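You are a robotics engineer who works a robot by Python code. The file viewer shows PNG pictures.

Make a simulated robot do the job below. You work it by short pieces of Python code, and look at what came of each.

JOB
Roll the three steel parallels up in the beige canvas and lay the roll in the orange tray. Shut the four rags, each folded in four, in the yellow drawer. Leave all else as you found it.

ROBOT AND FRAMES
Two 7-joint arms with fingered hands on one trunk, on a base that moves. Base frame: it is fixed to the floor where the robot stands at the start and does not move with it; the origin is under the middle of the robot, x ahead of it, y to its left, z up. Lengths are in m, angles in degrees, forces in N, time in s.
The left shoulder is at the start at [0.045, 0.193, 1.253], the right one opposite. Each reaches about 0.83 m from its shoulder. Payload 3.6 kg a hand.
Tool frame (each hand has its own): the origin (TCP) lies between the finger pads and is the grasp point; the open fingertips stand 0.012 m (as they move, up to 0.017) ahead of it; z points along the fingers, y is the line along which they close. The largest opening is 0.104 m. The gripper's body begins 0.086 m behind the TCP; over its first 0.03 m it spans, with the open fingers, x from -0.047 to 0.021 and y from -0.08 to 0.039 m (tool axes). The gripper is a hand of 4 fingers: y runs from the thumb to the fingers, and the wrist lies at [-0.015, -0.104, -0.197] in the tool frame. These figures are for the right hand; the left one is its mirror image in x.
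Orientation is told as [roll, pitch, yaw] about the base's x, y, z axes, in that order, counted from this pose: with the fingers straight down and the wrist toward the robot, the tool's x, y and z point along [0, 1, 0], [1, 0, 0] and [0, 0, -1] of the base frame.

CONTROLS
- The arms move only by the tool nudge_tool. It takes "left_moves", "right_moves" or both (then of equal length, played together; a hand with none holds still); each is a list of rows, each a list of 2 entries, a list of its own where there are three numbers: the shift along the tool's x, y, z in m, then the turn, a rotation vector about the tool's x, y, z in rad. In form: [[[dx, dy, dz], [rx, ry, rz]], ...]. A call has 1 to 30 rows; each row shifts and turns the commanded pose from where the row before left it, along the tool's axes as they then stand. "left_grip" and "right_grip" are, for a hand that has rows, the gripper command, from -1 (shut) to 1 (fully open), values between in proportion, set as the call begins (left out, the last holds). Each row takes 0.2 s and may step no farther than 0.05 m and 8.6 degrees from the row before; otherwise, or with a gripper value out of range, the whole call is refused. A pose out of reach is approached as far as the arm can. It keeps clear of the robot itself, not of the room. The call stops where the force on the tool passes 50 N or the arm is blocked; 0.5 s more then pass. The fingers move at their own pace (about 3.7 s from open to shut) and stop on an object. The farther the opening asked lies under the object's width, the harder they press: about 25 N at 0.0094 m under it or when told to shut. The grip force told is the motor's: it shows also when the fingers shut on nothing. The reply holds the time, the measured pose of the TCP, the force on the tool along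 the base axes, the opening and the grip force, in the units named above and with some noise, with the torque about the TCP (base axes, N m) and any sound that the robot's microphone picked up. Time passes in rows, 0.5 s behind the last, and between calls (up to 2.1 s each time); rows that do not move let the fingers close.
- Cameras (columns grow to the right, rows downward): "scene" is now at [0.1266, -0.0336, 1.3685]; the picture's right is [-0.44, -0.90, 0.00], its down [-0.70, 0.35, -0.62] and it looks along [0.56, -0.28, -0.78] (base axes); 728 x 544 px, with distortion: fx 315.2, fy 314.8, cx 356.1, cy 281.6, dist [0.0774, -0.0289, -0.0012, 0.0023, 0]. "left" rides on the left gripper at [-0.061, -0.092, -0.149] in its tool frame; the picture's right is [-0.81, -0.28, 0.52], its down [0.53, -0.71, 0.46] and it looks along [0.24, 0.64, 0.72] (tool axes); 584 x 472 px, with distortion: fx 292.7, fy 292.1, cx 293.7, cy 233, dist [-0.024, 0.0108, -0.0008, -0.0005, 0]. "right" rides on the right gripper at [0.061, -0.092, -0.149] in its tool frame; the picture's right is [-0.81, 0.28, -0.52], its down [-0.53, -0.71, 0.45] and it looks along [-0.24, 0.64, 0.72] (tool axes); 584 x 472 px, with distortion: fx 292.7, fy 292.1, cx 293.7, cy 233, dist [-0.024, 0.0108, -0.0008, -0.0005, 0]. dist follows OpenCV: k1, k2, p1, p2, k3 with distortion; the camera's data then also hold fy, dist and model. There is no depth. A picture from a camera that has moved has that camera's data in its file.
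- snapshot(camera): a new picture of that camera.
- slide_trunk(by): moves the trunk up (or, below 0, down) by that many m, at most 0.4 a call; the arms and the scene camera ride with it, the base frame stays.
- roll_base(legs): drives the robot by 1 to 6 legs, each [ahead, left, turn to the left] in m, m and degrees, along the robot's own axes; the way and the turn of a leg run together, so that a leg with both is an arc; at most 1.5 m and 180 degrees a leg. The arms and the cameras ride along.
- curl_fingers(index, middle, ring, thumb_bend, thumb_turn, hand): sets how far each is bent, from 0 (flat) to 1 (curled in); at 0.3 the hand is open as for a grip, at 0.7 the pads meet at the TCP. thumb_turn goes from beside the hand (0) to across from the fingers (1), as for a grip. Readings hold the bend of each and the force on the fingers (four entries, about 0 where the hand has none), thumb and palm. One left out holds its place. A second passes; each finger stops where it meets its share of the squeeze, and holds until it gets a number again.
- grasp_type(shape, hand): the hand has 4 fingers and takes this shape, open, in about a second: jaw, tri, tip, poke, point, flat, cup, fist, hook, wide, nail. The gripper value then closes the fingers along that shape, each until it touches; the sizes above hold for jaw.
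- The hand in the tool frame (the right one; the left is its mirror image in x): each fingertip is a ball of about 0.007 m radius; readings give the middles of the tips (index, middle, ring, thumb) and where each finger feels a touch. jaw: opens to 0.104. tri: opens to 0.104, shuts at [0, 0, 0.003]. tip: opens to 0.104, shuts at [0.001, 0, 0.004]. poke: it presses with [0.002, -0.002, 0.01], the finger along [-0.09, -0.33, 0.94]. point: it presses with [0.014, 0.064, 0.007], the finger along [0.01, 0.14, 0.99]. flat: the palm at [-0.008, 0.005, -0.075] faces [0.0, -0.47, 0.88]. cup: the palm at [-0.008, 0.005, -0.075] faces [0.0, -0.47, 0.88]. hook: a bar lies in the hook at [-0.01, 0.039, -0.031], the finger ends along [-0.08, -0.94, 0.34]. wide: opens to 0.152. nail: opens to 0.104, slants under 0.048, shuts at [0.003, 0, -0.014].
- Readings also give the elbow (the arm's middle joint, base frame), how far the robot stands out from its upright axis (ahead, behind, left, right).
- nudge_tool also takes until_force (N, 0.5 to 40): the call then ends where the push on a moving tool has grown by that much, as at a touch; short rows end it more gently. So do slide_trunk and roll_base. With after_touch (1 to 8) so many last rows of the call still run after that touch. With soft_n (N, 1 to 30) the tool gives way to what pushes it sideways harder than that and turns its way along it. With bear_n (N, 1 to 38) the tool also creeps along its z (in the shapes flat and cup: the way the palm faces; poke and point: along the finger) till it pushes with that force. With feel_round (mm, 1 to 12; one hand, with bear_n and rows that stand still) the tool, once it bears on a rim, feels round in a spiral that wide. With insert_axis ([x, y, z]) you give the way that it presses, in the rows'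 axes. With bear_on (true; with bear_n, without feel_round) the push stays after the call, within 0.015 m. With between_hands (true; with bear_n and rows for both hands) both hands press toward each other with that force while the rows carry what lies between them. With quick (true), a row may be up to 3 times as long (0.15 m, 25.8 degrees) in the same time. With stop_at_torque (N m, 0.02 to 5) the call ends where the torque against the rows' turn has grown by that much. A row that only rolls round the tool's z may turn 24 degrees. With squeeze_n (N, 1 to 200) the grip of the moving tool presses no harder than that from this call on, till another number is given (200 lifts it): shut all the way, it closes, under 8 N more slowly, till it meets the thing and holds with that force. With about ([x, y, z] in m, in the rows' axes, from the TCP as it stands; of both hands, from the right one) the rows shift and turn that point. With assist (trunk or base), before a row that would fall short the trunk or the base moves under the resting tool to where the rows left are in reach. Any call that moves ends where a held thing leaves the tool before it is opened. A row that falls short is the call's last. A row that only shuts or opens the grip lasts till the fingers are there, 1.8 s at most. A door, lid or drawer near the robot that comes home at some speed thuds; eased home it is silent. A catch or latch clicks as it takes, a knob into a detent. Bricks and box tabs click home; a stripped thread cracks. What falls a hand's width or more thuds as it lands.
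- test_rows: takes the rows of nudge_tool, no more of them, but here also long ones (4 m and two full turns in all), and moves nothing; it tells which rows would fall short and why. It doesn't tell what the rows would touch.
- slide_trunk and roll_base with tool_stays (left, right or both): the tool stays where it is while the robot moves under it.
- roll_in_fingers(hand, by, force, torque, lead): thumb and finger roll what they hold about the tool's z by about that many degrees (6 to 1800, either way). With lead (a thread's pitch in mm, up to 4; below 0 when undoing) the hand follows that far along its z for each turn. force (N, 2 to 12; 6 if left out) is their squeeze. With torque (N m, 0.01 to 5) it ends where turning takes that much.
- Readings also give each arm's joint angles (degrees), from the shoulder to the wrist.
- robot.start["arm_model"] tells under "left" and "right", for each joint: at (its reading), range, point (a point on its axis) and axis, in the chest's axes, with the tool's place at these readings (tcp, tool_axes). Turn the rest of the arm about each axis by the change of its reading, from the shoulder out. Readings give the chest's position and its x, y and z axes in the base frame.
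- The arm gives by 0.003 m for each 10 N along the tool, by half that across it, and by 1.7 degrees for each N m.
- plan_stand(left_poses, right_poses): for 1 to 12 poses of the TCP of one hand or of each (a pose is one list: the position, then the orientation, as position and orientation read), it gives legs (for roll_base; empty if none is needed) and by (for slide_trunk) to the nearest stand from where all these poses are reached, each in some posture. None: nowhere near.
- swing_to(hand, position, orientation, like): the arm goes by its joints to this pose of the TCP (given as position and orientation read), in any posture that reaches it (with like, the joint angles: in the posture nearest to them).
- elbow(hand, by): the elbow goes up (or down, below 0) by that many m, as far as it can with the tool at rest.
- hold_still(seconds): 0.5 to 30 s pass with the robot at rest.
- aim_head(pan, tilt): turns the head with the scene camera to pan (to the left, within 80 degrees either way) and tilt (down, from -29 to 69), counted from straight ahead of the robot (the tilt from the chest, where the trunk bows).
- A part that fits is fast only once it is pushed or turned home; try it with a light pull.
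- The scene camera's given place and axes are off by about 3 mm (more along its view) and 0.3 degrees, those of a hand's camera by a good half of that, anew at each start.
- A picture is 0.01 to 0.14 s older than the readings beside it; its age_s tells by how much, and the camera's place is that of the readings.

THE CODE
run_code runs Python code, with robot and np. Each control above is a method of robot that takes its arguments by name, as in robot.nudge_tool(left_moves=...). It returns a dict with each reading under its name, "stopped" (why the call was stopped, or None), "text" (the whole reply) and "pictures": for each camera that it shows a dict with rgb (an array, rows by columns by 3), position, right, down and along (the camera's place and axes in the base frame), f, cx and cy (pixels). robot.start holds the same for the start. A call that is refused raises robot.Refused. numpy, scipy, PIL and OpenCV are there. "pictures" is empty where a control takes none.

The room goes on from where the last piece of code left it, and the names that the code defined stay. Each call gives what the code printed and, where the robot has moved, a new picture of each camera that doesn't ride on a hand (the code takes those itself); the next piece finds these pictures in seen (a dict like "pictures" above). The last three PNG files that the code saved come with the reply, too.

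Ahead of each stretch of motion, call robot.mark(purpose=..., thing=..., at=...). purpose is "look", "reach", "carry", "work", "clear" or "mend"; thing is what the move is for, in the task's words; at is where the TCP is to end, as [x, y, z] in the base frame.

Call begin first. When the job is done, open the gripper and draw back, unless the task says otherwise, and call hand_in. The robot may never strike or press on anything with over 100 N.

Request:
begin()

```text
The code runs in /workdir/runs/start0.
clock: 0.0
left_position: [0.5244, -0.0547, 0.9853]
left_orientation: [0.0, -0.1, 0.0]
left_force: [0.0, 0.0, 0.0]
left_wrist_torque: [0.0, 0.0, 0.0]
left_opening: 0.1036
left_grasp_force: 0.0
left_shape: jaw
left_bend: [0.3, 0.3, 0.3, 0.3, 0.97]
left_finger forces: [0.1, 0.1, 0.0, 0.1, 0.0, 0.0]
left_fingertips: [[-0.0059, 0.0585, 0.0028], [0.0109, 0.059, 0.0043], [0.0274, 0.0594, -0.0004], [0.0002, -0.0588, 0.0019]]
left_joint angles: [73.6, 7.5, -59.8, 95.7, 18.9, -97.7, 60.9]
left_elbow: [0.308, 0.208, 1.083]
right_position: [0.3283, -0.3759, 0.8176]
right_orientation: [0.0, -0.1, 0.0]
right_force: [0.0, 0.0, 0.0]
right_wrist_torque: [0.0, 0.0, 0.0]
right_opening: 0.1037
right_grasp_force: 0.0
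right_shape: jaw
right_bend: [0.3, 0.3, 0.3, 0.3, 0.97]
right_finger forces: [0.0, 0.0, 0.0, 0.0, 0.1, 0.0]
right_fingertips: [[0.0054, 0.058, 0.0027], [-0.0113, 0.0596, 0.0042], [-0.0282, 0.0595, -0.0002], [0.0003, -0.0591, 0.0024]]
right_joint angles: [-19.9, 88.0, -12.9, 118.4, 2.2, -28.9, 86.0]
right_elbow: [0.056, -0.504, 1.222]
trunk travel left (down, up): [-0.479, 0.058]
robot x, y, heading: [0.0038, -0.0007, 0.0]
stands out: [0.6, 0.26, 0.27, 0.57]
chest position: [0.0261, -0.0, 1.2598]
chest axes: [[0.9449, 0.0, -0.3274], [0.0, 1.0, 0.0], [0.3274, 0.0, 0.9449]]
head pan, tilt: [-26.3, 51.3]
at 0 s; pictures: scene
```

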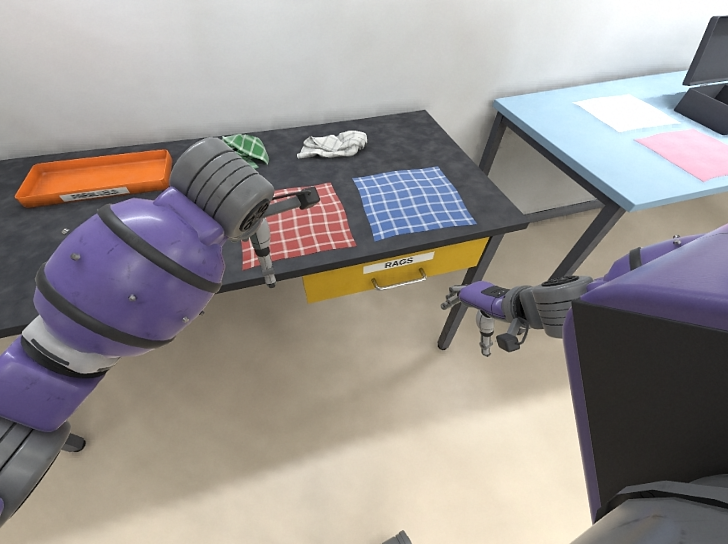

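```python
import json, numpy as np
from PIL import Image
for k,v in robot.start.items():
    if k not in ('pictures',):
        print(k, ':', str(v)[:1500])
print(robot.start['pictures'].keys())
for k,v in robot.start['pictures']['scene'].items():
    if k!='rgb': print(k,v)
for c in ['left','right','scene']:
    r=robot.snapshot(camera=c)
    print(r['text'])
    p=r['pictures'][c]
    im=Image.fromarray(p['rgb'])
    if c=='scene': im=im.resize((1456,1088),Image.LANCZOS)
    im.save(f'{c}0.png')
print([m for m in dir(robot) if not m.startswith('_')])
```

```text
stopped : None
text : clock: 0.0
left_position: [0.5244, -0.0547, 0.9853]
left_orientation: [0.0, -0.1, 0.0]
left_force: [0.0, 0.0, 0.0]
left_wrist_torque: [0.0, 0.0, 0.0]
left_opening: 0.1036
left_grasp_force: 0.0
left_shape: jaw
left_bend: [0.3, 0.3, 0.3, 0.3, 0.97]
left_finger forces: [0.1, 0.1, 0.0, 0.1, 0.0, 0.0]
left_fingertips: [[-0.0059, 0.0585, 0.0028], [0.0109, 0.059, 0.0043], [0.0274, 0.0594, -0.0004], [0.0002, -0.0588, 0.0019]]
left_joint angles: [73.6, 7.5, -59.8, 95.7, 18.9, -97.7, 60.9]
left_elbow: [0.308, 0.208, 1.083]
right_position: [0.3283, -0.3759, 0.8176]
right_orientation: [0.0, -0.1, 0.0]
right_force: [0.0, 0.0, 0.0]
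right_wrist_torque: [0.0, 0.0, 0.0]
right_opening: 0.1037
right_grasp_force: 0.0
right_shape: jaw
right_bend: [0.3, 0.3, 0.3, 0.3, 0.97]
right_finger forces: [0.0, 0.0, 0.0, 0.0, 0.1, 0.0]
right_fingertips: [[0.0054, 0.058, 0.0027], [-0.0113, 0.0596, 0.0042], [-0.0282, 0.0595, -0.0002], [0.0003, -0.0591, 0.0024]]
right_joint angles: [-19.9, 88.0, -12.9, 118.4, 2.2, -28.9, 86.0]
right_elbow: [0.056, -0.504, 1.222]
trunk travel left (down, up): [-0.479, 0.058]
robot x, y, heading: [0.0038, -0.0007, 0.0]
stands out: [0.6, 0.26, 0.27, 0.57]
chest position: [0.0261, -0.0, 1.2598]
chest axes: [[0.9449, 0.0, -0.3274], [0.0, 1.0, 0.0], [0.3274, 0.0, 0.9449]]
head pan, tilt: [-26.3, 51.3]
clock : 0.0
left_position : [0.5244, -0.0547, 0.9853]
left_orientation : [0.0, -0.1, 0.0]
left_force : [0.0, 0.0, 0.0]
left_wrist_torque : [0.0, 0.0, 0.0]
left_opening : 0.1036
left_grasp_force : 0.0
left_shape : jaw
left_bend : [0.3, 0.3, 0.3, 0.3, 0.97]
left_finger forces : [0.1, 0.1, 0.0, 0.1, 0.0, 0.0]
left_fingertips : [[-0.0059, 0.0585, 0.0028], [0.0109, 0.059, 0.0043], [0.0274, 0.0594, -0.0004], [0.0002, -0.0588, 0.0019]]
left_joint angles : [73.6, 7.5, -59.8, 95.7, 18.9, -97.7, 60.9]
left_elbow : [0.308, 0.208, 1.083]
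right_position : [0.3283, -0.3759, 0.8176]
right_orientation : [0.0, -0.1, 0.0]
right_force : [0.0, 0.0, 0.0]
right_wrist_torque : [0.0, 0.0, 0.0]
right_opening : 0.1037
right_grasp_force : 0.0
right_shape : jaw
right_bend : [0.3, 0.3, 0.3, 0.3, 0.97]
right_finger forces : [0.0, 0.0, 0.0, 0.0, 0.1, 0.0]
right_fingertips : [[0.0054, 0.058, 0.0027], [-0.0113, 0.0596, 0.0042], [-0.0282, 0.0595, -0.0002], [0.0003, -0.0591, 0.0024]]
right_joint angles : [-19.9, 88.0, -12.9, 118.4, 2.2, -28.9, 86.0]
right_elbow : [0.056, -0.504, 1.222]
trunk travel left (down, up) : [-0.479, 0.058]
robot x, y, heading : [0.0038, -0.0007, 0.0]
stands out : [0.6, 0.26, 0.27, 0.57]
chest position : [0.0261, -0.0, 1.2598]
chest axes : [[0.9449, 0.0, -0.3274], [0.0, 1.0, 0.0], [0.3274, 0.0, 0.9449]]
head pan, tilt : [-26.3, 51.3]
arm_model : {'left': {'at': [73.55, 7.53, -59.84, 95.66, 18.89, -97.69, 60.92], 'range': [[-66.0, 170.0], [-23.0, 147.0], [-147.0, 147.0], [2.0, 144.0], [-164.0, 164.0], [-115.0, 115.0], [-172.0, 172.0]], 'point': [[0.02, 0.1246, 0.0], [0.02, 0.1926, 0.0], [0.109, 0.2049, -0.0263], [0.324, 0.2085, -0.0745], [0.3666, 0.13, -0.0375], [0.3972, -0.0396, 0.0555], [0.4429, -0.0396, 0.025]], 'axis': [[0.0, -1.0, 0.0], [0.2832, 0.0, 0.9591], [-0.9508, -0.131, 0.2807], [-0.1817, -0.498, -0.8479], [-0.1559, 0.8659, -0.4752], [-0.4862, -0.4861, -0.7262], [-0.8312, 0.0009, 0.5559]], 'slides': [False, False, False, False, False, False, False], 'tcp': [0.5607, -0.0548, -0.0963], 'tool_axes': [[0.0007, 1.0, -0.0005], [0.9442, -0.0005, 0.3293], [0.3293, -0.0007, -0.9442]]}, 'right': {'at': [-19.87, 87.96, -12.86, 118.39, 2.25, -28.91, 86.01], 'range': [[-66.0, 170.0], [-23.0, 147.0], [-147.0, 147.0], [2.0, 144.0], [-164.0, 164.0], [-115.0, 115.0], [-172.0, 172.0]], 'point': [[0.02, -0.1246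, 0.0], [0.02, -0.1926, 0.0], [0.0189, -0.2862, -0.0031], [0.0408, -0.5042, -0.0262], [0.1208, -0.4853, -0.0769], [0.2669, -0.3909, -0.1669], [0.3126, -0.3909, -0.1975]], 'axis': [[0.0, -1.0, 0.0], [-0.9405, 0.0, 0.3398], [-0.0121, -0.9994, -0.0335], [0.5404, -0.0347, 0.8407], [0.7459, 0.4821, -0.4595], [0.5552, -0.069, 0.8288], [0.8308, -0.0001, -0.5566]], 'slides': [False, False, False, False, False, False, False], 'tcp': [0.4304, -0.3759, -0.3189], 'tool_axes': [[-0.0002, 1.0, -0.0005], [0.9445, 0.0003, 0.3285], [0.
dict_keys(['scene', 'right', 'left'])
position [ 0.1266 -0.0336  1.3685]
right [-0.4432 -0.8964  0.    ]
down [-0.6998  0.3459 -0.625 ]
along [ 0.5603 -0.277  -0.7806]
f 315.2
cx 356.1
cy 281.6
fy 314.8
dist [ 0.0774 -0.0289 -0.0012  0.0023  0.    ]
model radial
age_s 0.104
taken
taken
taken
['Refused', 'start']
at 0 s; pictures: left0.png, right0.png, scene0.png
```

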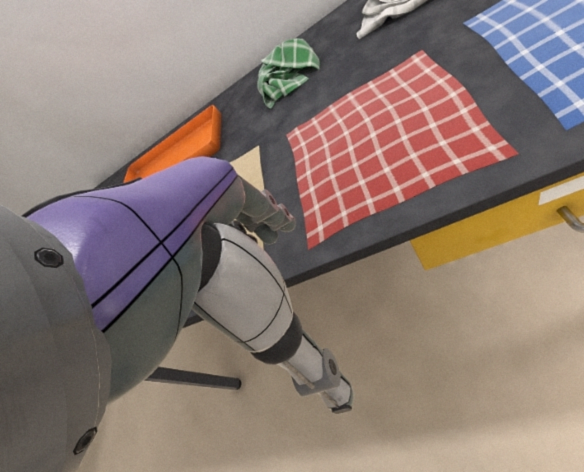

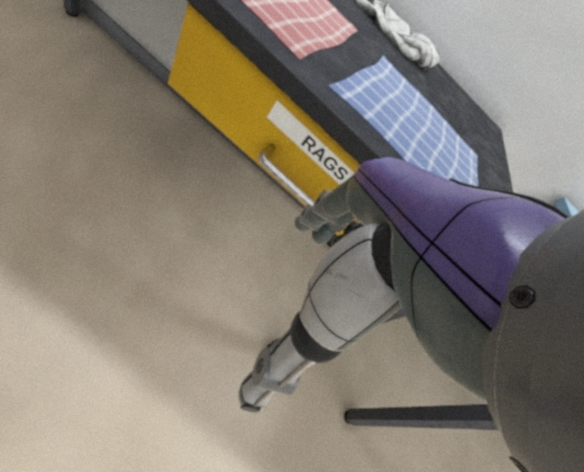

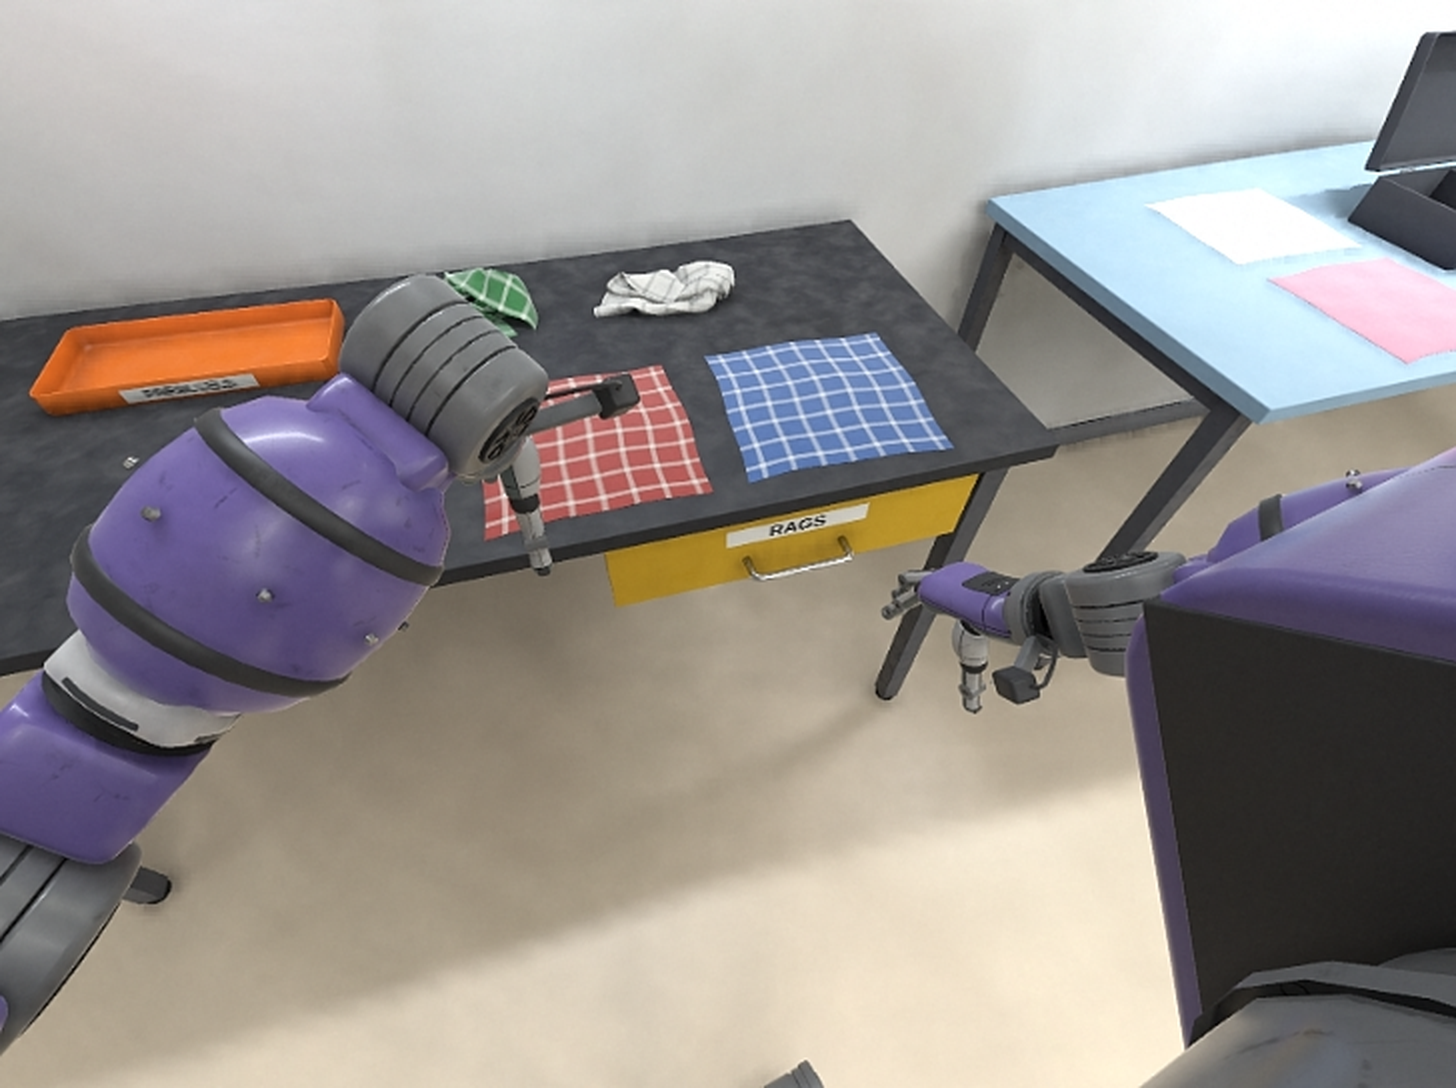

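```python
import cv2
from scipy.spatial.transform import Rotation as Rot, Slerp
np.set_printoptions(precision=4,suppress=True,linewidth=160)
def snap(c):
    return robot.snapshot(camera=c)['pictures'][c]
def KD(p):
    K=np.array([[p['f'],0,p['cx']],[0,p.get('fy',p['f']),p['cy']],[0,0,1.]])
    return K,np.array(p.get('dist',[0]*5),float)
def camR(p): return np.array([p['right'],p['down'],p['along']],float)
def ray(p,uv):
    K,D=KD(p)
    n=cv2.undistortPointsIter(np.array(uv,float).reshape(-1,1,2),K,D,None,None,(3,50,1e-9)).reshape(-1,2)
    d=np.c_[n,np.ones(len(n))]@camR(p)
    return d/np.linalg.norm(d,axis=1,keepdims=True)
def onz(p,uv,z):
    d=ray(p,uv); o=np.array(p['position'])
    r=o+d*((z-o[2])/d[:,2])[:,None]
    return r if np.ndim(uv)>1 else r[0]
def proj(p,X):
    X=np.array(X,float); one=X.ndim==1
    c=(X.reshape(-1,3)-np.array(p['position']))@camR(p).T
    K,D=KD(p)
    x=c[:,0]/c[:,2]; y=c[:,1]/c[:,2]; r2=x*x+y*y
    k=1+D[0]*r2+D[1]*r2**2+D[4]*r2**3
    xd=x*k+2*D[2]*x*y+D[3]*(r2+2*x*x); yd=y*k+D[2]*(r2+2*y*y)+2*D[3]*x*y
    uv=np.c_[K[0,0]*xd+K[0,2],K[1,1]*yd+K[1,2]]
    uv[(c[:,2]<=0.01)|(r2>2.6)]=-1e4
    return uv[0] if one else uv
def tri(*obs):
    A=np.zeros((3,3)); b=np.zeros(3); L=[]
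    for p,uv in obs:
        d=ray(p,uv)[0]; o=np.array(p['position']); M=np.eye(3)-np.outer(d,d); A+=M; b+=M@o; L.append((M,o))
    X=np.linalg.solve(A,b)
    return X,[round(float(np.linalg.norm(M@(X-o))),4) for M,o in L]
def crop(p,box,s,name):
    x0,y0,x1,y1=box
    im=cv2.resize(p['rgb'][y0:y1,x0:x1],None,fx=s,fy=s,interpolation=cv2.INTER_CUBIC)
    im=np.ascontiguousarray(im)
    step=20 if s>=4 else 50
    for x in range((x0//step+1)*step,x1,step):
        X=int((x-x0+.5)*s); cv2.line(im,(X,0),(X,8),(255,255,0),1); cv2.putText(im,str(x),(X-12,20),0,.4,(255,255,0),1)
    for y in range((y0//step+1)*step,y1,step):
        Y=int((y-y0+.5)*s); cv2.line(im,(0,Y),(8,Y),(255,255,0),1); cv2.putText(im,str(y),(10,Y+4),0,.4,(255,255,0),1)
    if name: Image.fromarray(im).save(name)
    return im
def ortho(p,xr,yr,z,res=0.001,name=None,grid=0.05,marks=()):
    xs=np.arange(xr[1],xr[0],-res); ys=np.arange(yr[1],yr[0],-res)
    X,Y=np.meshgrid(xs,ys,indexing='ij')
    uv=proj(p,np.c_[X.ravel(),Y.ravel(),np.full(X.size,z)]).reshape(*X.shape,2).astype(np.float32)
    im=cv2.remap(p['rgb'],uv[...,0],uv[...,1],cv2.INTER_CUBIC)
    if grid:
        ov=im.copy()
        for x in np.arange(np.ceil(xr[0]/grid)*grid,xr[1],grid):
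            r=int(round((xr[1]-x)/res)); cv2.line(ov,(0,r),(im.shape[1],r),(0,255,255),1)
        for y in np.arange(np.ceil(yr[0]/grid)*grid,yr[1],grid):
            c=int(round((yr[1]-y)/res)); cv2.line(ov,(c,0),(c,im.shape[0]),(0,255,255),1)
        im=cv2.addWeighted(im,.75,ov,.25,0)
        for x in np.arange(np.ceil(xr[0]/grid)*grid,xr[1],grid):
            r=int(round((xr[1]-x)/res)); cv2.putText(im,f'{x:.2f}',(2,r-2),0,.4,(255,255,0),1)
        for y in np.arange(np.ceil(yr[0]/grid)*grid,yr[1],grid):
            c=int(round((yr[1]-y)/res)); cv2.putText(im,f'{y:.2f}',(c-16,12),0,.4,(255,255,0),1)
    for m in marks:
        cv2.drawMarker(im,(int(round((yr[1]-m[1])/res)),int(round((xr[1]-m[0])/res))),(255,0,255),cv2.MARKER_CROSS,12,1)
    if name: Image.fromarray(im).save(name)
    return im
S0=snap('scene'); L0=snap('left'); R0=snap('right')
print(tri((S0,(355.5,246)),(L0,(517,154)),(R0,(302,58))))
print(tri((S0,(331,182.5)),(L0,(422,51)),(R0,(357,30))))
print(tri((S0,(242,270)),(L0,(308,249))))
print(tri((S0,(374.5,241)),(L0,(568,129)),(R0,(330,87))))
print(tri((S0,(352.5,178)),(L0,(464,23)),(R0,(384,56))))
print('drawer ll',tri((S0,(308,303)),(L0,(424,270)),(R0,(168,82))))
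crop(S0,(220,110,540,320),4,'a.png')
```

```text
(array([ 0.6419, -0.2911,  0.8016]), [0.0062, 0.0016, 0.0047])
(array([ 0.917 , -0.3405,  0.8021]), [0.003, 0.0015, 0.0015])
(array([ 0.7073, -0.0084,  0.7772]), [0.0005, 0.0005])
(array([ 0.636 , -0.3426,  0.8003]), [0.0051, 0.0025, 0.0026])
(array([ 0.9092, -0.4113,  0.8023]), [0.0044, 0.0019, 0.0025])
drawer ll (array([ 0.6417, -0.1398,  0.6431]), [0.0042, 0.0018, 0.0028])
at 0 s; pictures: a.png
```

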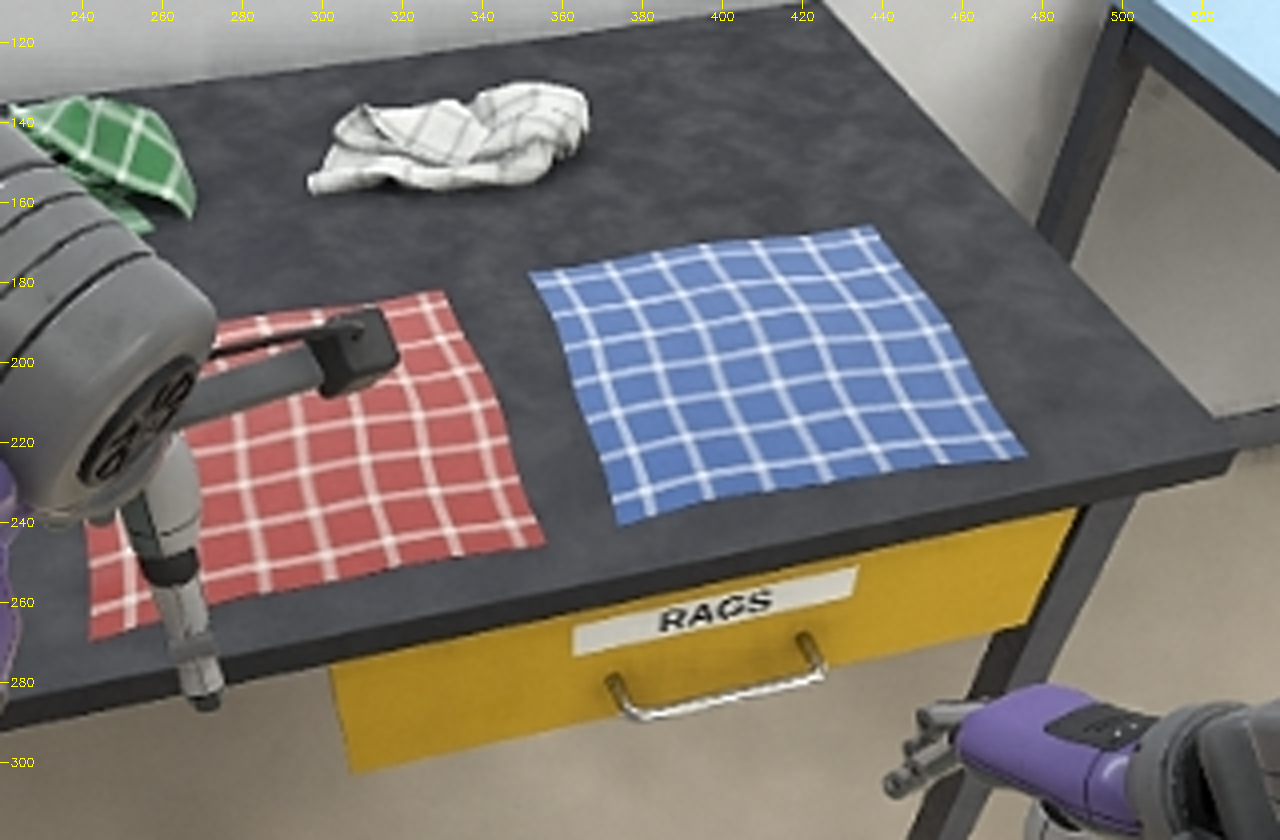

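```python
ortho(S0,(0.4,1.4),(-0.95,0.75),0.80,res=0.0014,name='a.png',grid=0.1)
ortho(L0,(0.4,1.4),(-0.95,0.75),0.80,res=0.0014,name='b.png',grid=0.1)
print(onz(S0,[(528,222),(425,110),(0,329),(150,299),(300,268.5),(0,161)],0.80))
```

```text
[[ 0.5143 -0.732   0.8   ]
 [ 1.1894 -0.8598  0.8   ]
 [ 0.7389  0.4517  0.8   ]
 [ 0.6888  0.1863  0.8   ]
 [ 0.6299 -0.1331  0.8   ]
 [ 1.4572  0.5485  0.8   ]]
at 0 s; pictures: a.png, b.png
```

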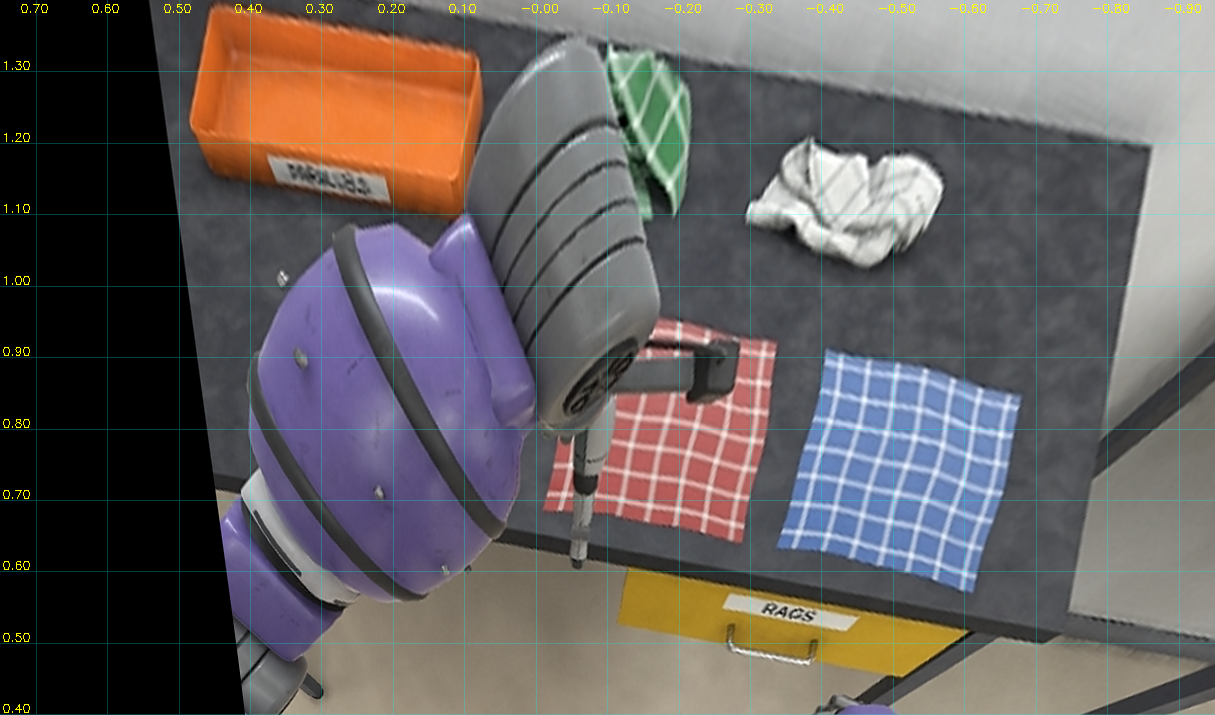

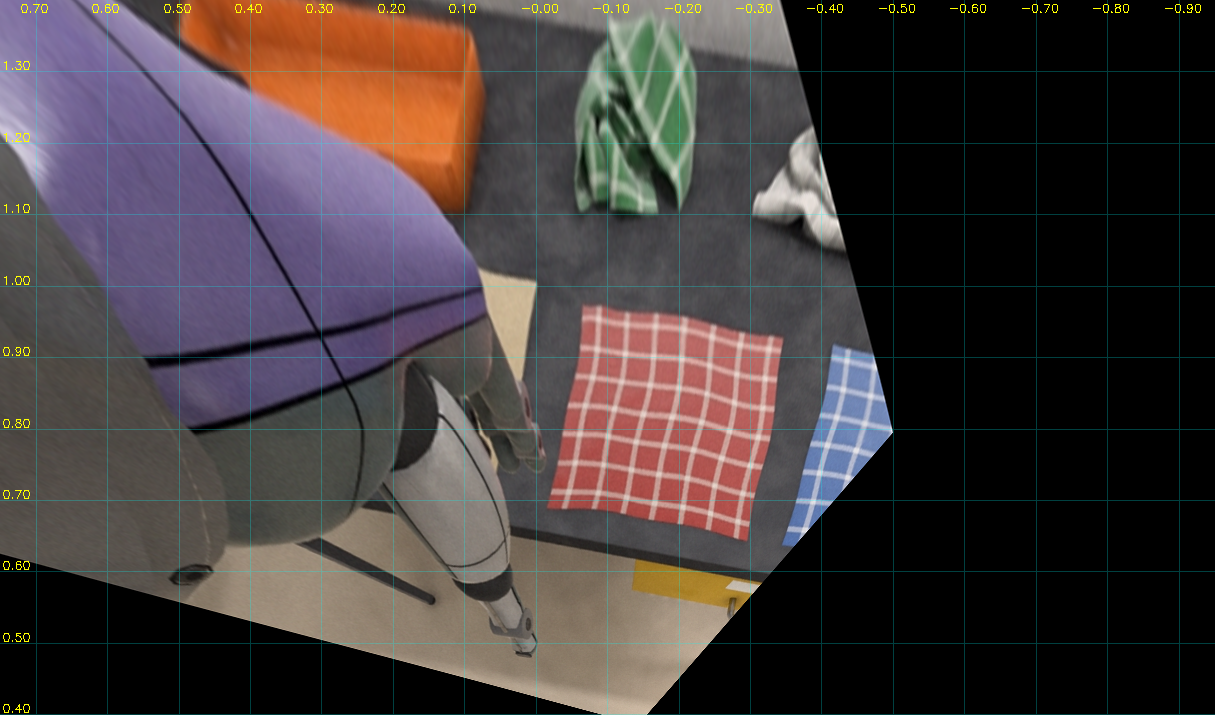

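```python
R00=np.array([[0,1,0],[1,0,0],[0,0,-1.]]).T
def RPY(r,p,y): return Rot.from_euler('xyz',[r,p,y],degrees=True).as_matrix()@R00
def toRPY(R): return Rot.from_matrix(R@R00.T).as_euler('xyz',degrees=True)
ST=dict(robot.start)
def upd(r):
    for k,v in r.items():
        if k not in('pictures',): ST[k]=v
    return r
def pose(h): return np.array(ST[h+'_position'],float),RPY(*ST[h+'_orientation'])
# table frame: u = depth from front edge, v = along the edge to the left
TH=np.radians(-10.74); EU=np.array([np.cos(TH),np.sin(TH),0]); EV=np.array([-np.sin(TH),np.cos(TH),0]); EZ=np.array([0,0,1.])
TO=np.array([0.655,0.0,0]); YAW=-10.74
def T(u,v,z): return TO+u*EU+v*EV+z*EZ
def toT(X):
    X=np.array(X,float)-TO
    return np.stack([X@EU,X@EV,X[...,2]],-1)
def TR(r=0,p=0,y=0): return Rot.from_euler('z',YAW,degrees=True).as_matrix()@RPY(r,p,y)
def orthoT(p,ur,vr,z,res=0.001,name=None,grid=0.05,marks=()):
    q=dict(p); M=np.array([EU,EV,EZ])
    q['position']=toT(p['position'])
    for k in('right','down','along'): q[k]=M@np.array(p[k])
    return ortho(q,ur,vr,z,res,name,grid,marks)
def rows_from(p0,R0,poses):
    rows=[];p,R=p0,R0
    for q,Q in poses:
        rows.append([(R.T@(q-p)).tolist(),Rot.from_matrix(R.T@Q).as_rotvec().tolist()]); p,R=q,Q
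    return rows
def brief(r,hands=('left','right')):
    s=f"t={r.get('clock')} stopped={r.get('stopped')}"
    for h in hands:
        if h+'_position' in r:
            R=RPY(*r[h+'_orientation']); e=toRPY(Rot.from_euler('z',-YAW,degrees=True).as_matrix()@R)
            s+=f"\n {h}: T{toT(r[h+'_position']).round(4)} rpyT{e.round(1)} F{r[h+'_force']} open {r[h+'_opening']} gf {r[h+'_grasp_force']} ff {r.get(h+'_finger forces')} q{r[h+'_joint angles']}"
    for l in r['text'].split('\n'):
        k=l.split(':')[0]
        if not(k.startswith('left_') or k.startswith('right_') or k in('clock','trunk travel left (down, up)','robot x, y, heading','stands out','chest position','chest axes','head pan, tilt')): s+='\n  '+l
    print(s)
print(toT([[0.5143,-0.732,0.8],[0.7389,0.4517,0.8],[1.1894,-0.8598,.8],[0,0,0],[0.6417,-0.1398,0.6431]]))
print(robot.start['arm_model']['right'])
pl,Rl=pose('left');pr,Rr=pose('right')
r=robot.test_rows(left_moves=rows_from(pl,Rl,[(np.array([0.40,0.36,1.0]),RPY(0,0,-20))]),right_moves=rows_from(pr,Rr,[(np.array([0.38,-0.36,1.0]),RPY(0,0,20))]))
print(r)
```

```text
[[-0.0018 -0.7454  0.8   ]
 [-0.0017  0.4594  0.8   ]
 [ 0.6853 -0.7452  0.8   ]
 [-0.6435 -0.1221  0.    ]
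 [ 0.013  -0.1398  0.6431]]
{'at': [-19.87, 87.96, -12.86, 118.39, 2.25, -28.91, 86.01], 'range': [[-66.0, 170.0], [-23.0, 147.0], [-147.0, 147.0], [2.0, 144.0], [-164.0, 164.0], [-115.0, 115.0], [-172.0, 172.0]], 'point': [[0.02, -0.1246, 0.0], [0.02, -0.1926, 0.0], [0.0189, -0.2862, -0.0031], [0.0408, -0.5042, -0.0262], [0.1208, -0.4853, -0.0769], [0.2669, -0.3909, -0.1669], [0.3126, -0.3909, -0.1975]], 'axis': [[0.0, -1.0, 0.0], [-0.9405, 0.0, 0.3398], [-0.0121, -0.9994, -0.0335], [0.5404, -0.0347, 0.8407], [0.7459, 0.4821, -0.4595], [0.5552, -0.069, 0.8288], [0.8308, -0.0001, -0.5566]], 'slides': [False, False, False, False, False, False, False], 'tcp': [0.4304, -0.3759, -0.3189], 'tool_axes': [[-0.0002, 1.0, -0.0005], [0.9445, 0.0003, 0.3285], [0.3285, -0.0004, -0.9445]]}
{'stopped': None, 'text': 'every row is in reach\nleft fingertips at the last pose, as now bent (base frame): [[0.453, 0.335, 0.997], [0.459, 0.35, 0.996], [0.466, 0.366, 1.0], [0.345, 0.38, 0.998]]\nright fingertips at the last pose, as now bent (base frame): [[0.433, -0.334, 0.997], [0.439, -0.35, 0.996], [0.445, -0.366, 1.0], [0.325, -0.38, 0.998]]', 'every row is in reach': '', 'left fingertips at the last pose, as now bent (base frame)': [[0.453, 0.335, 0.997], [0.459, 0.35, 0.996], [0.466, 0.366, 1.0], [0.345, 0.38, 0.998]], 'right fingertips at the last pose, as now bent (base frame)': [[0.433, -0.334, 0.997], [0.439, -0.35, 0.996], [0.445, -0.366, 1.0], [0.325, -0.38, 0.998]], 'pictures': {}}
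at 0 s; pictures: scene
```

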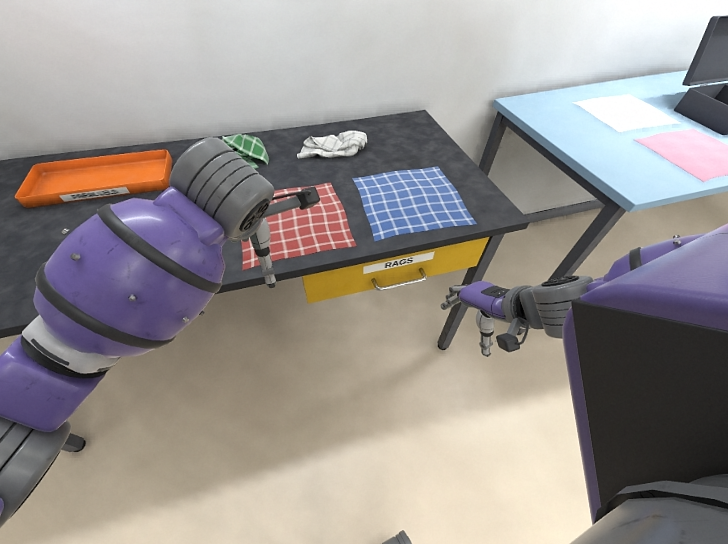

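```python
from scipy.interpolate import CubicSpline, PchipInterpolator
def _dense(p0,R0,wps,smooth=True,N=400):
    P=np.array([p0]+[np.array(w[0],float) for w in wps]); Rs=[R0]
    for w in wps: Rs.append(Rs[-1] if w[1] is None else w[1])
    return P,Rs
def plan(paths,step=0.035,rstep=7.0,n=None,ease=(True,True),smooth=True,start=None):
    """paths: {hand:[(pos,R),...]} same number of waypoints; returns {hand:[poses]}"""
    D={h:_dense(*((start or {}).get(h) or pose(h)),w) for h,w in paths.items()}
    m=len(next(iter(paths.values())))
    seg=np.zeros(m)
    for h,(P,Rs) in D.items():
        for i in range(m):
            a=np.degrees(Rot.from_matrix(Rs[i].T@Rs[i+1]).magnitude())
            seg[i]=max(seg[i],np.linalg.norm(P[i+1]-P[i])/step,a/rstep,1e-3)
    t=np.r_[0,np.cumsum(seg)]
    N=n or int(np.ceil(t[-1]+0.6*sum(ease)-1e-6)); N=max(N,1)
    while True:
        w=np.ones(N)
        if N>=3:
            if ease[0]: w[0]=0.5
            if ease[1]: w[-1]=0.45
        if N>=7:
            if ease[0]: w[0]=0.4;w[1]=0.85
            if ease[1]: w[-1]=0.35;w[-2]=0.8
        s=np.cumsum(w)/w.sum()*t[-1]; s[-1]=t[-1]
        out={};ok=True
        for h,(P,Rs) in D.items():
            if smooth and m>1: pp=PchipInterpolator(t,toT(P))(s); pp=np.array([T(*x) for x in pp])
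            else: pp=np.array([np.interp(s,t,P[:,k]) for k in range(3)]).T
            rr=Slerp(t,Rot.from_matrix(np.array(Rs)))(s).as_matrix()
            out[h]=list(zip(pp,rr))
            for a,b in rows_from(P[0],Rs[0],out[h]):
                if np.linalg.norm(a)>0.0495 or np.degrees(np.linalg.norm(b))>8.5: ok=False
        if ok: return out
        N+=1
LOG=[]
def run(poses,grip=None,still=0,quiet=False,**kw):
    rows={h:rows_from(*pose(h),ps)+[[[0,0,0],[0,0,0]]]*still for h,ps in poses.items()}
    n=len(next(iter(rows.values()))); i=0
    nc=int(np.ceil(n/30)); sz=int(np.ceil(n/nc))
    while i<n:
        a={h+'_moves':rw[i:i+sz] for h,rw in rows.items()}
        if grip is not None and i==0:
            for h in rows:
                g=grip.get(h) if isinstance(grip,dict) else grip
                if g is not None: a[h+'_grip']=g
        r=upd(robot.nudge_tool(**a,**kw)); LOG.append(r['text']); i+=sz
        if r['stopped']: break
    if not quiet: brief(r,tuple(poses))
    return r
def go(grip=None,still=0,step=0.04,rstep=7.5,n=None,ease=(True,True),smooth=True,left=None,right=None,quiet=False,**kw):
    paths={h:w for h,w in(('left',left),('right',right)) if w is not None}
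    return run(plan(paths,step,rstep,n,ease,smooth),grip,still,quiet,**kw)
def test(left=None,right=None,start=None):
    a={h+'_moves':rows_from(*pose(h),w) for h,w in(('left',left),('right',right)) if w is not None}
    t=robot.test_rows(**a)['text']; print('\n'.join(l for l in t.split('\n') if 'fingertips' not in l))
def G(opening): return float(np.clip(opening/0.104*2-1,-1,1))
robot.mark(purpose='reach',thing='beige canvas',at=[0.40,0.36,1.0])
r=go(left=[([0.40,0.36,1.0],RPY(0,0,-25))],right=[([0.38,-0.33,1.0],RPY(0,0,20))])
robot.mark(purpose='look',thing='beige canvas and steel parallels',at=[0.40,0.36,1.0])
r=upd(robot.aim_head(pan=8,tilt=40)); print(r['text'])
S1=snap('scene');L1=snap('left');R1=snap('right')
orthoT(S1,(-0.1,0.8),(-0.5,1.0),0.80,res=0.0012,name='a.png',grid=0.1)
Image.fromarray(np.hstack([L1['rgb'],R1['rgb']])).save('b.png')
```

```text
t=3.2 stopped=None
 left: T[-0.3172  0.3069  0.9997] rpyT[  0.1  -0.1 -14. ] F[0.0, -0.1, -0.2] open 0.1037 gf 0.1 ff [0.1, 0.0, 0.0, 0.0, 0.0, 0.0] q[39.0, 100.4, -38.2, 119.5, 89.9, -32.5, -0.4]
 right: T[-0.2082 -0.3751  1.0004] rpyT[ 0.  -0.1 30.6] F[0.2, 0.0, -0.2] open 0.1037 gf 0.0 ff [0.0, 0.0, 0.0, 0.0, 0.0, 0.0] q[3.3, 129.2, -23.6, 129.2, 5.9, -6.2, 104.5]
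  left joints allow a turn about the tool's z of: [180.0, 0.0]
  right joints allow a turn about the tool's z of: [140.0, -360.0]
clock: 4.7
left_position: [0.4004, 0.3601, 0.9997]
left_orientation: [0.1, -0.1, -24.7]
left_force: [-0.2, -0.1, 0.0]
left_wrist_torque: [0.01, -0.02, 0.02]
left_opening: 0.1037
left_grasp_force: 0.1
left_shape: jaw
left_bend: [0.3, 0.3, 0.3, 0.3, 0.97]
left_finger forces: [0.0, 0.0, 0.1, 0.0, 0.0, 0.1]
left_fingertips: [[-0.0059, 0.0585, 0.0028], [0.0109, 0.059, 0.0043], [0.0274, 0.0594, -0.0004], [0.0002, -0.0588, 0.0019]]
left_joint angles: [39.0, 100.3, -38.1, 119.6, 89.8, -32.6, -0.2]
left_elbow: [0.054, 0.503, 1.297]
right_position: [0.3805, -0.3298, 1.0002]
right_orientation: [0.0, -0.1, 19.9]
right_force: [0.1, 0.1, -0.2]
right_wrist_torque: [-0.01, 0.0, -0.01]
right_opening: 0.1037
right_grasp_force: 0.0
right_shape: jaw
right_bend: [0.3, 0.3, 0.3, 0.3, 0.97]
right_finger forces: [0.1, 0.0, 0.0, 0.1, 0.0, 0.1]
right_fingertips: [[0.0054, 0.058, 0.0027], [-0.0113, 0.0596, 0.0042], [-0.0282, 0.0595, -0.0002], [0.0003, -0.0591, 0.0024]]
right_joint angles: [3.3, 129.1, -23.6, 129.2, 5.9, -6.2, 104.5]
right_elbow: [0.122, -0.442, 1.427]
trunk travel left (down, up): [-0.479, 0.058]
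robot x, y, heading: [0.0038, -0.0007, 0.0]
stands out: [0.48, 0.26, 0.57, 0.52]
chest position: [0.0261, -0.0, 1.2599]
chest axes: [[0.9449, 0.0, -0.3273], [0.0, 1.0, 0.0], [0.3273, 0.0, 0.9449]]
head pan, tilt: [8.1, 40.0]
at 5 s; pictures: scene, a.png, b.png
```

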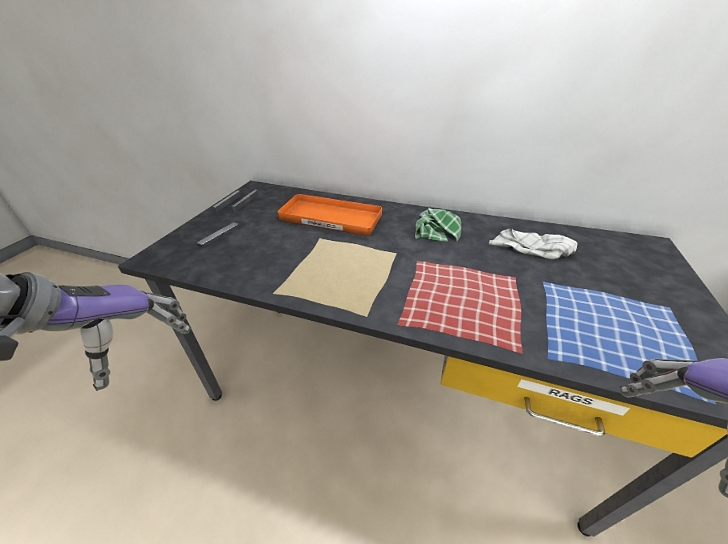

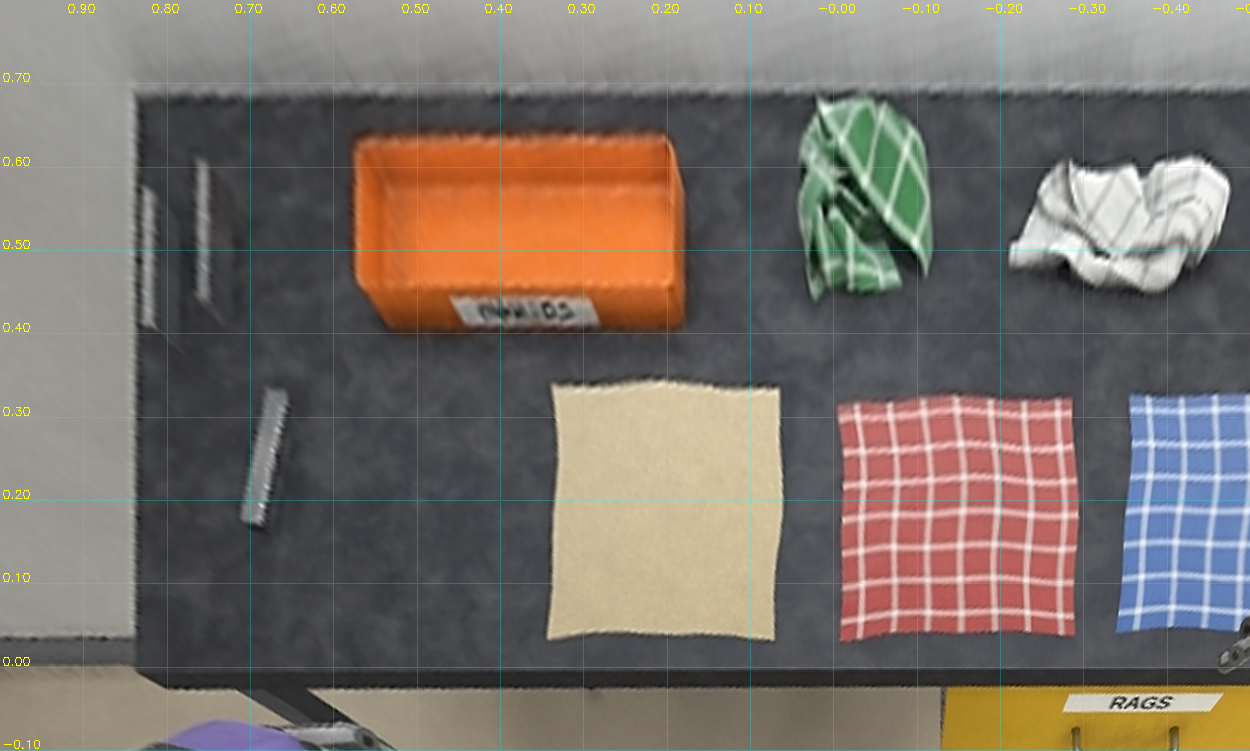

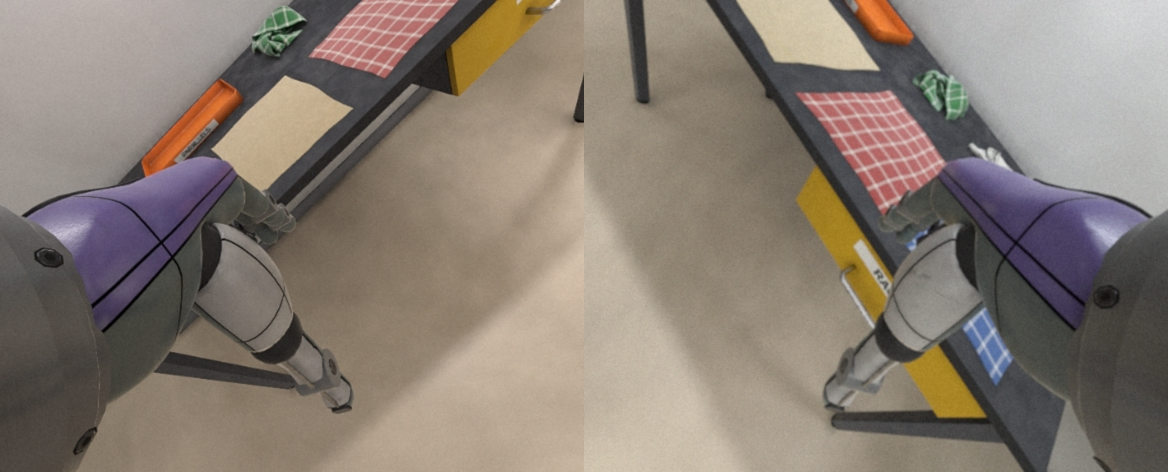

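```python
crop(S1,(170,170,290,260),10,'a.png')
crop(S1,(400,190,600,280),7,'b.png')
crop(S1,(260,180,410,330),7,'c.png')
```

```text
at 5 s; pictures: a.png, b.png, c.png
```

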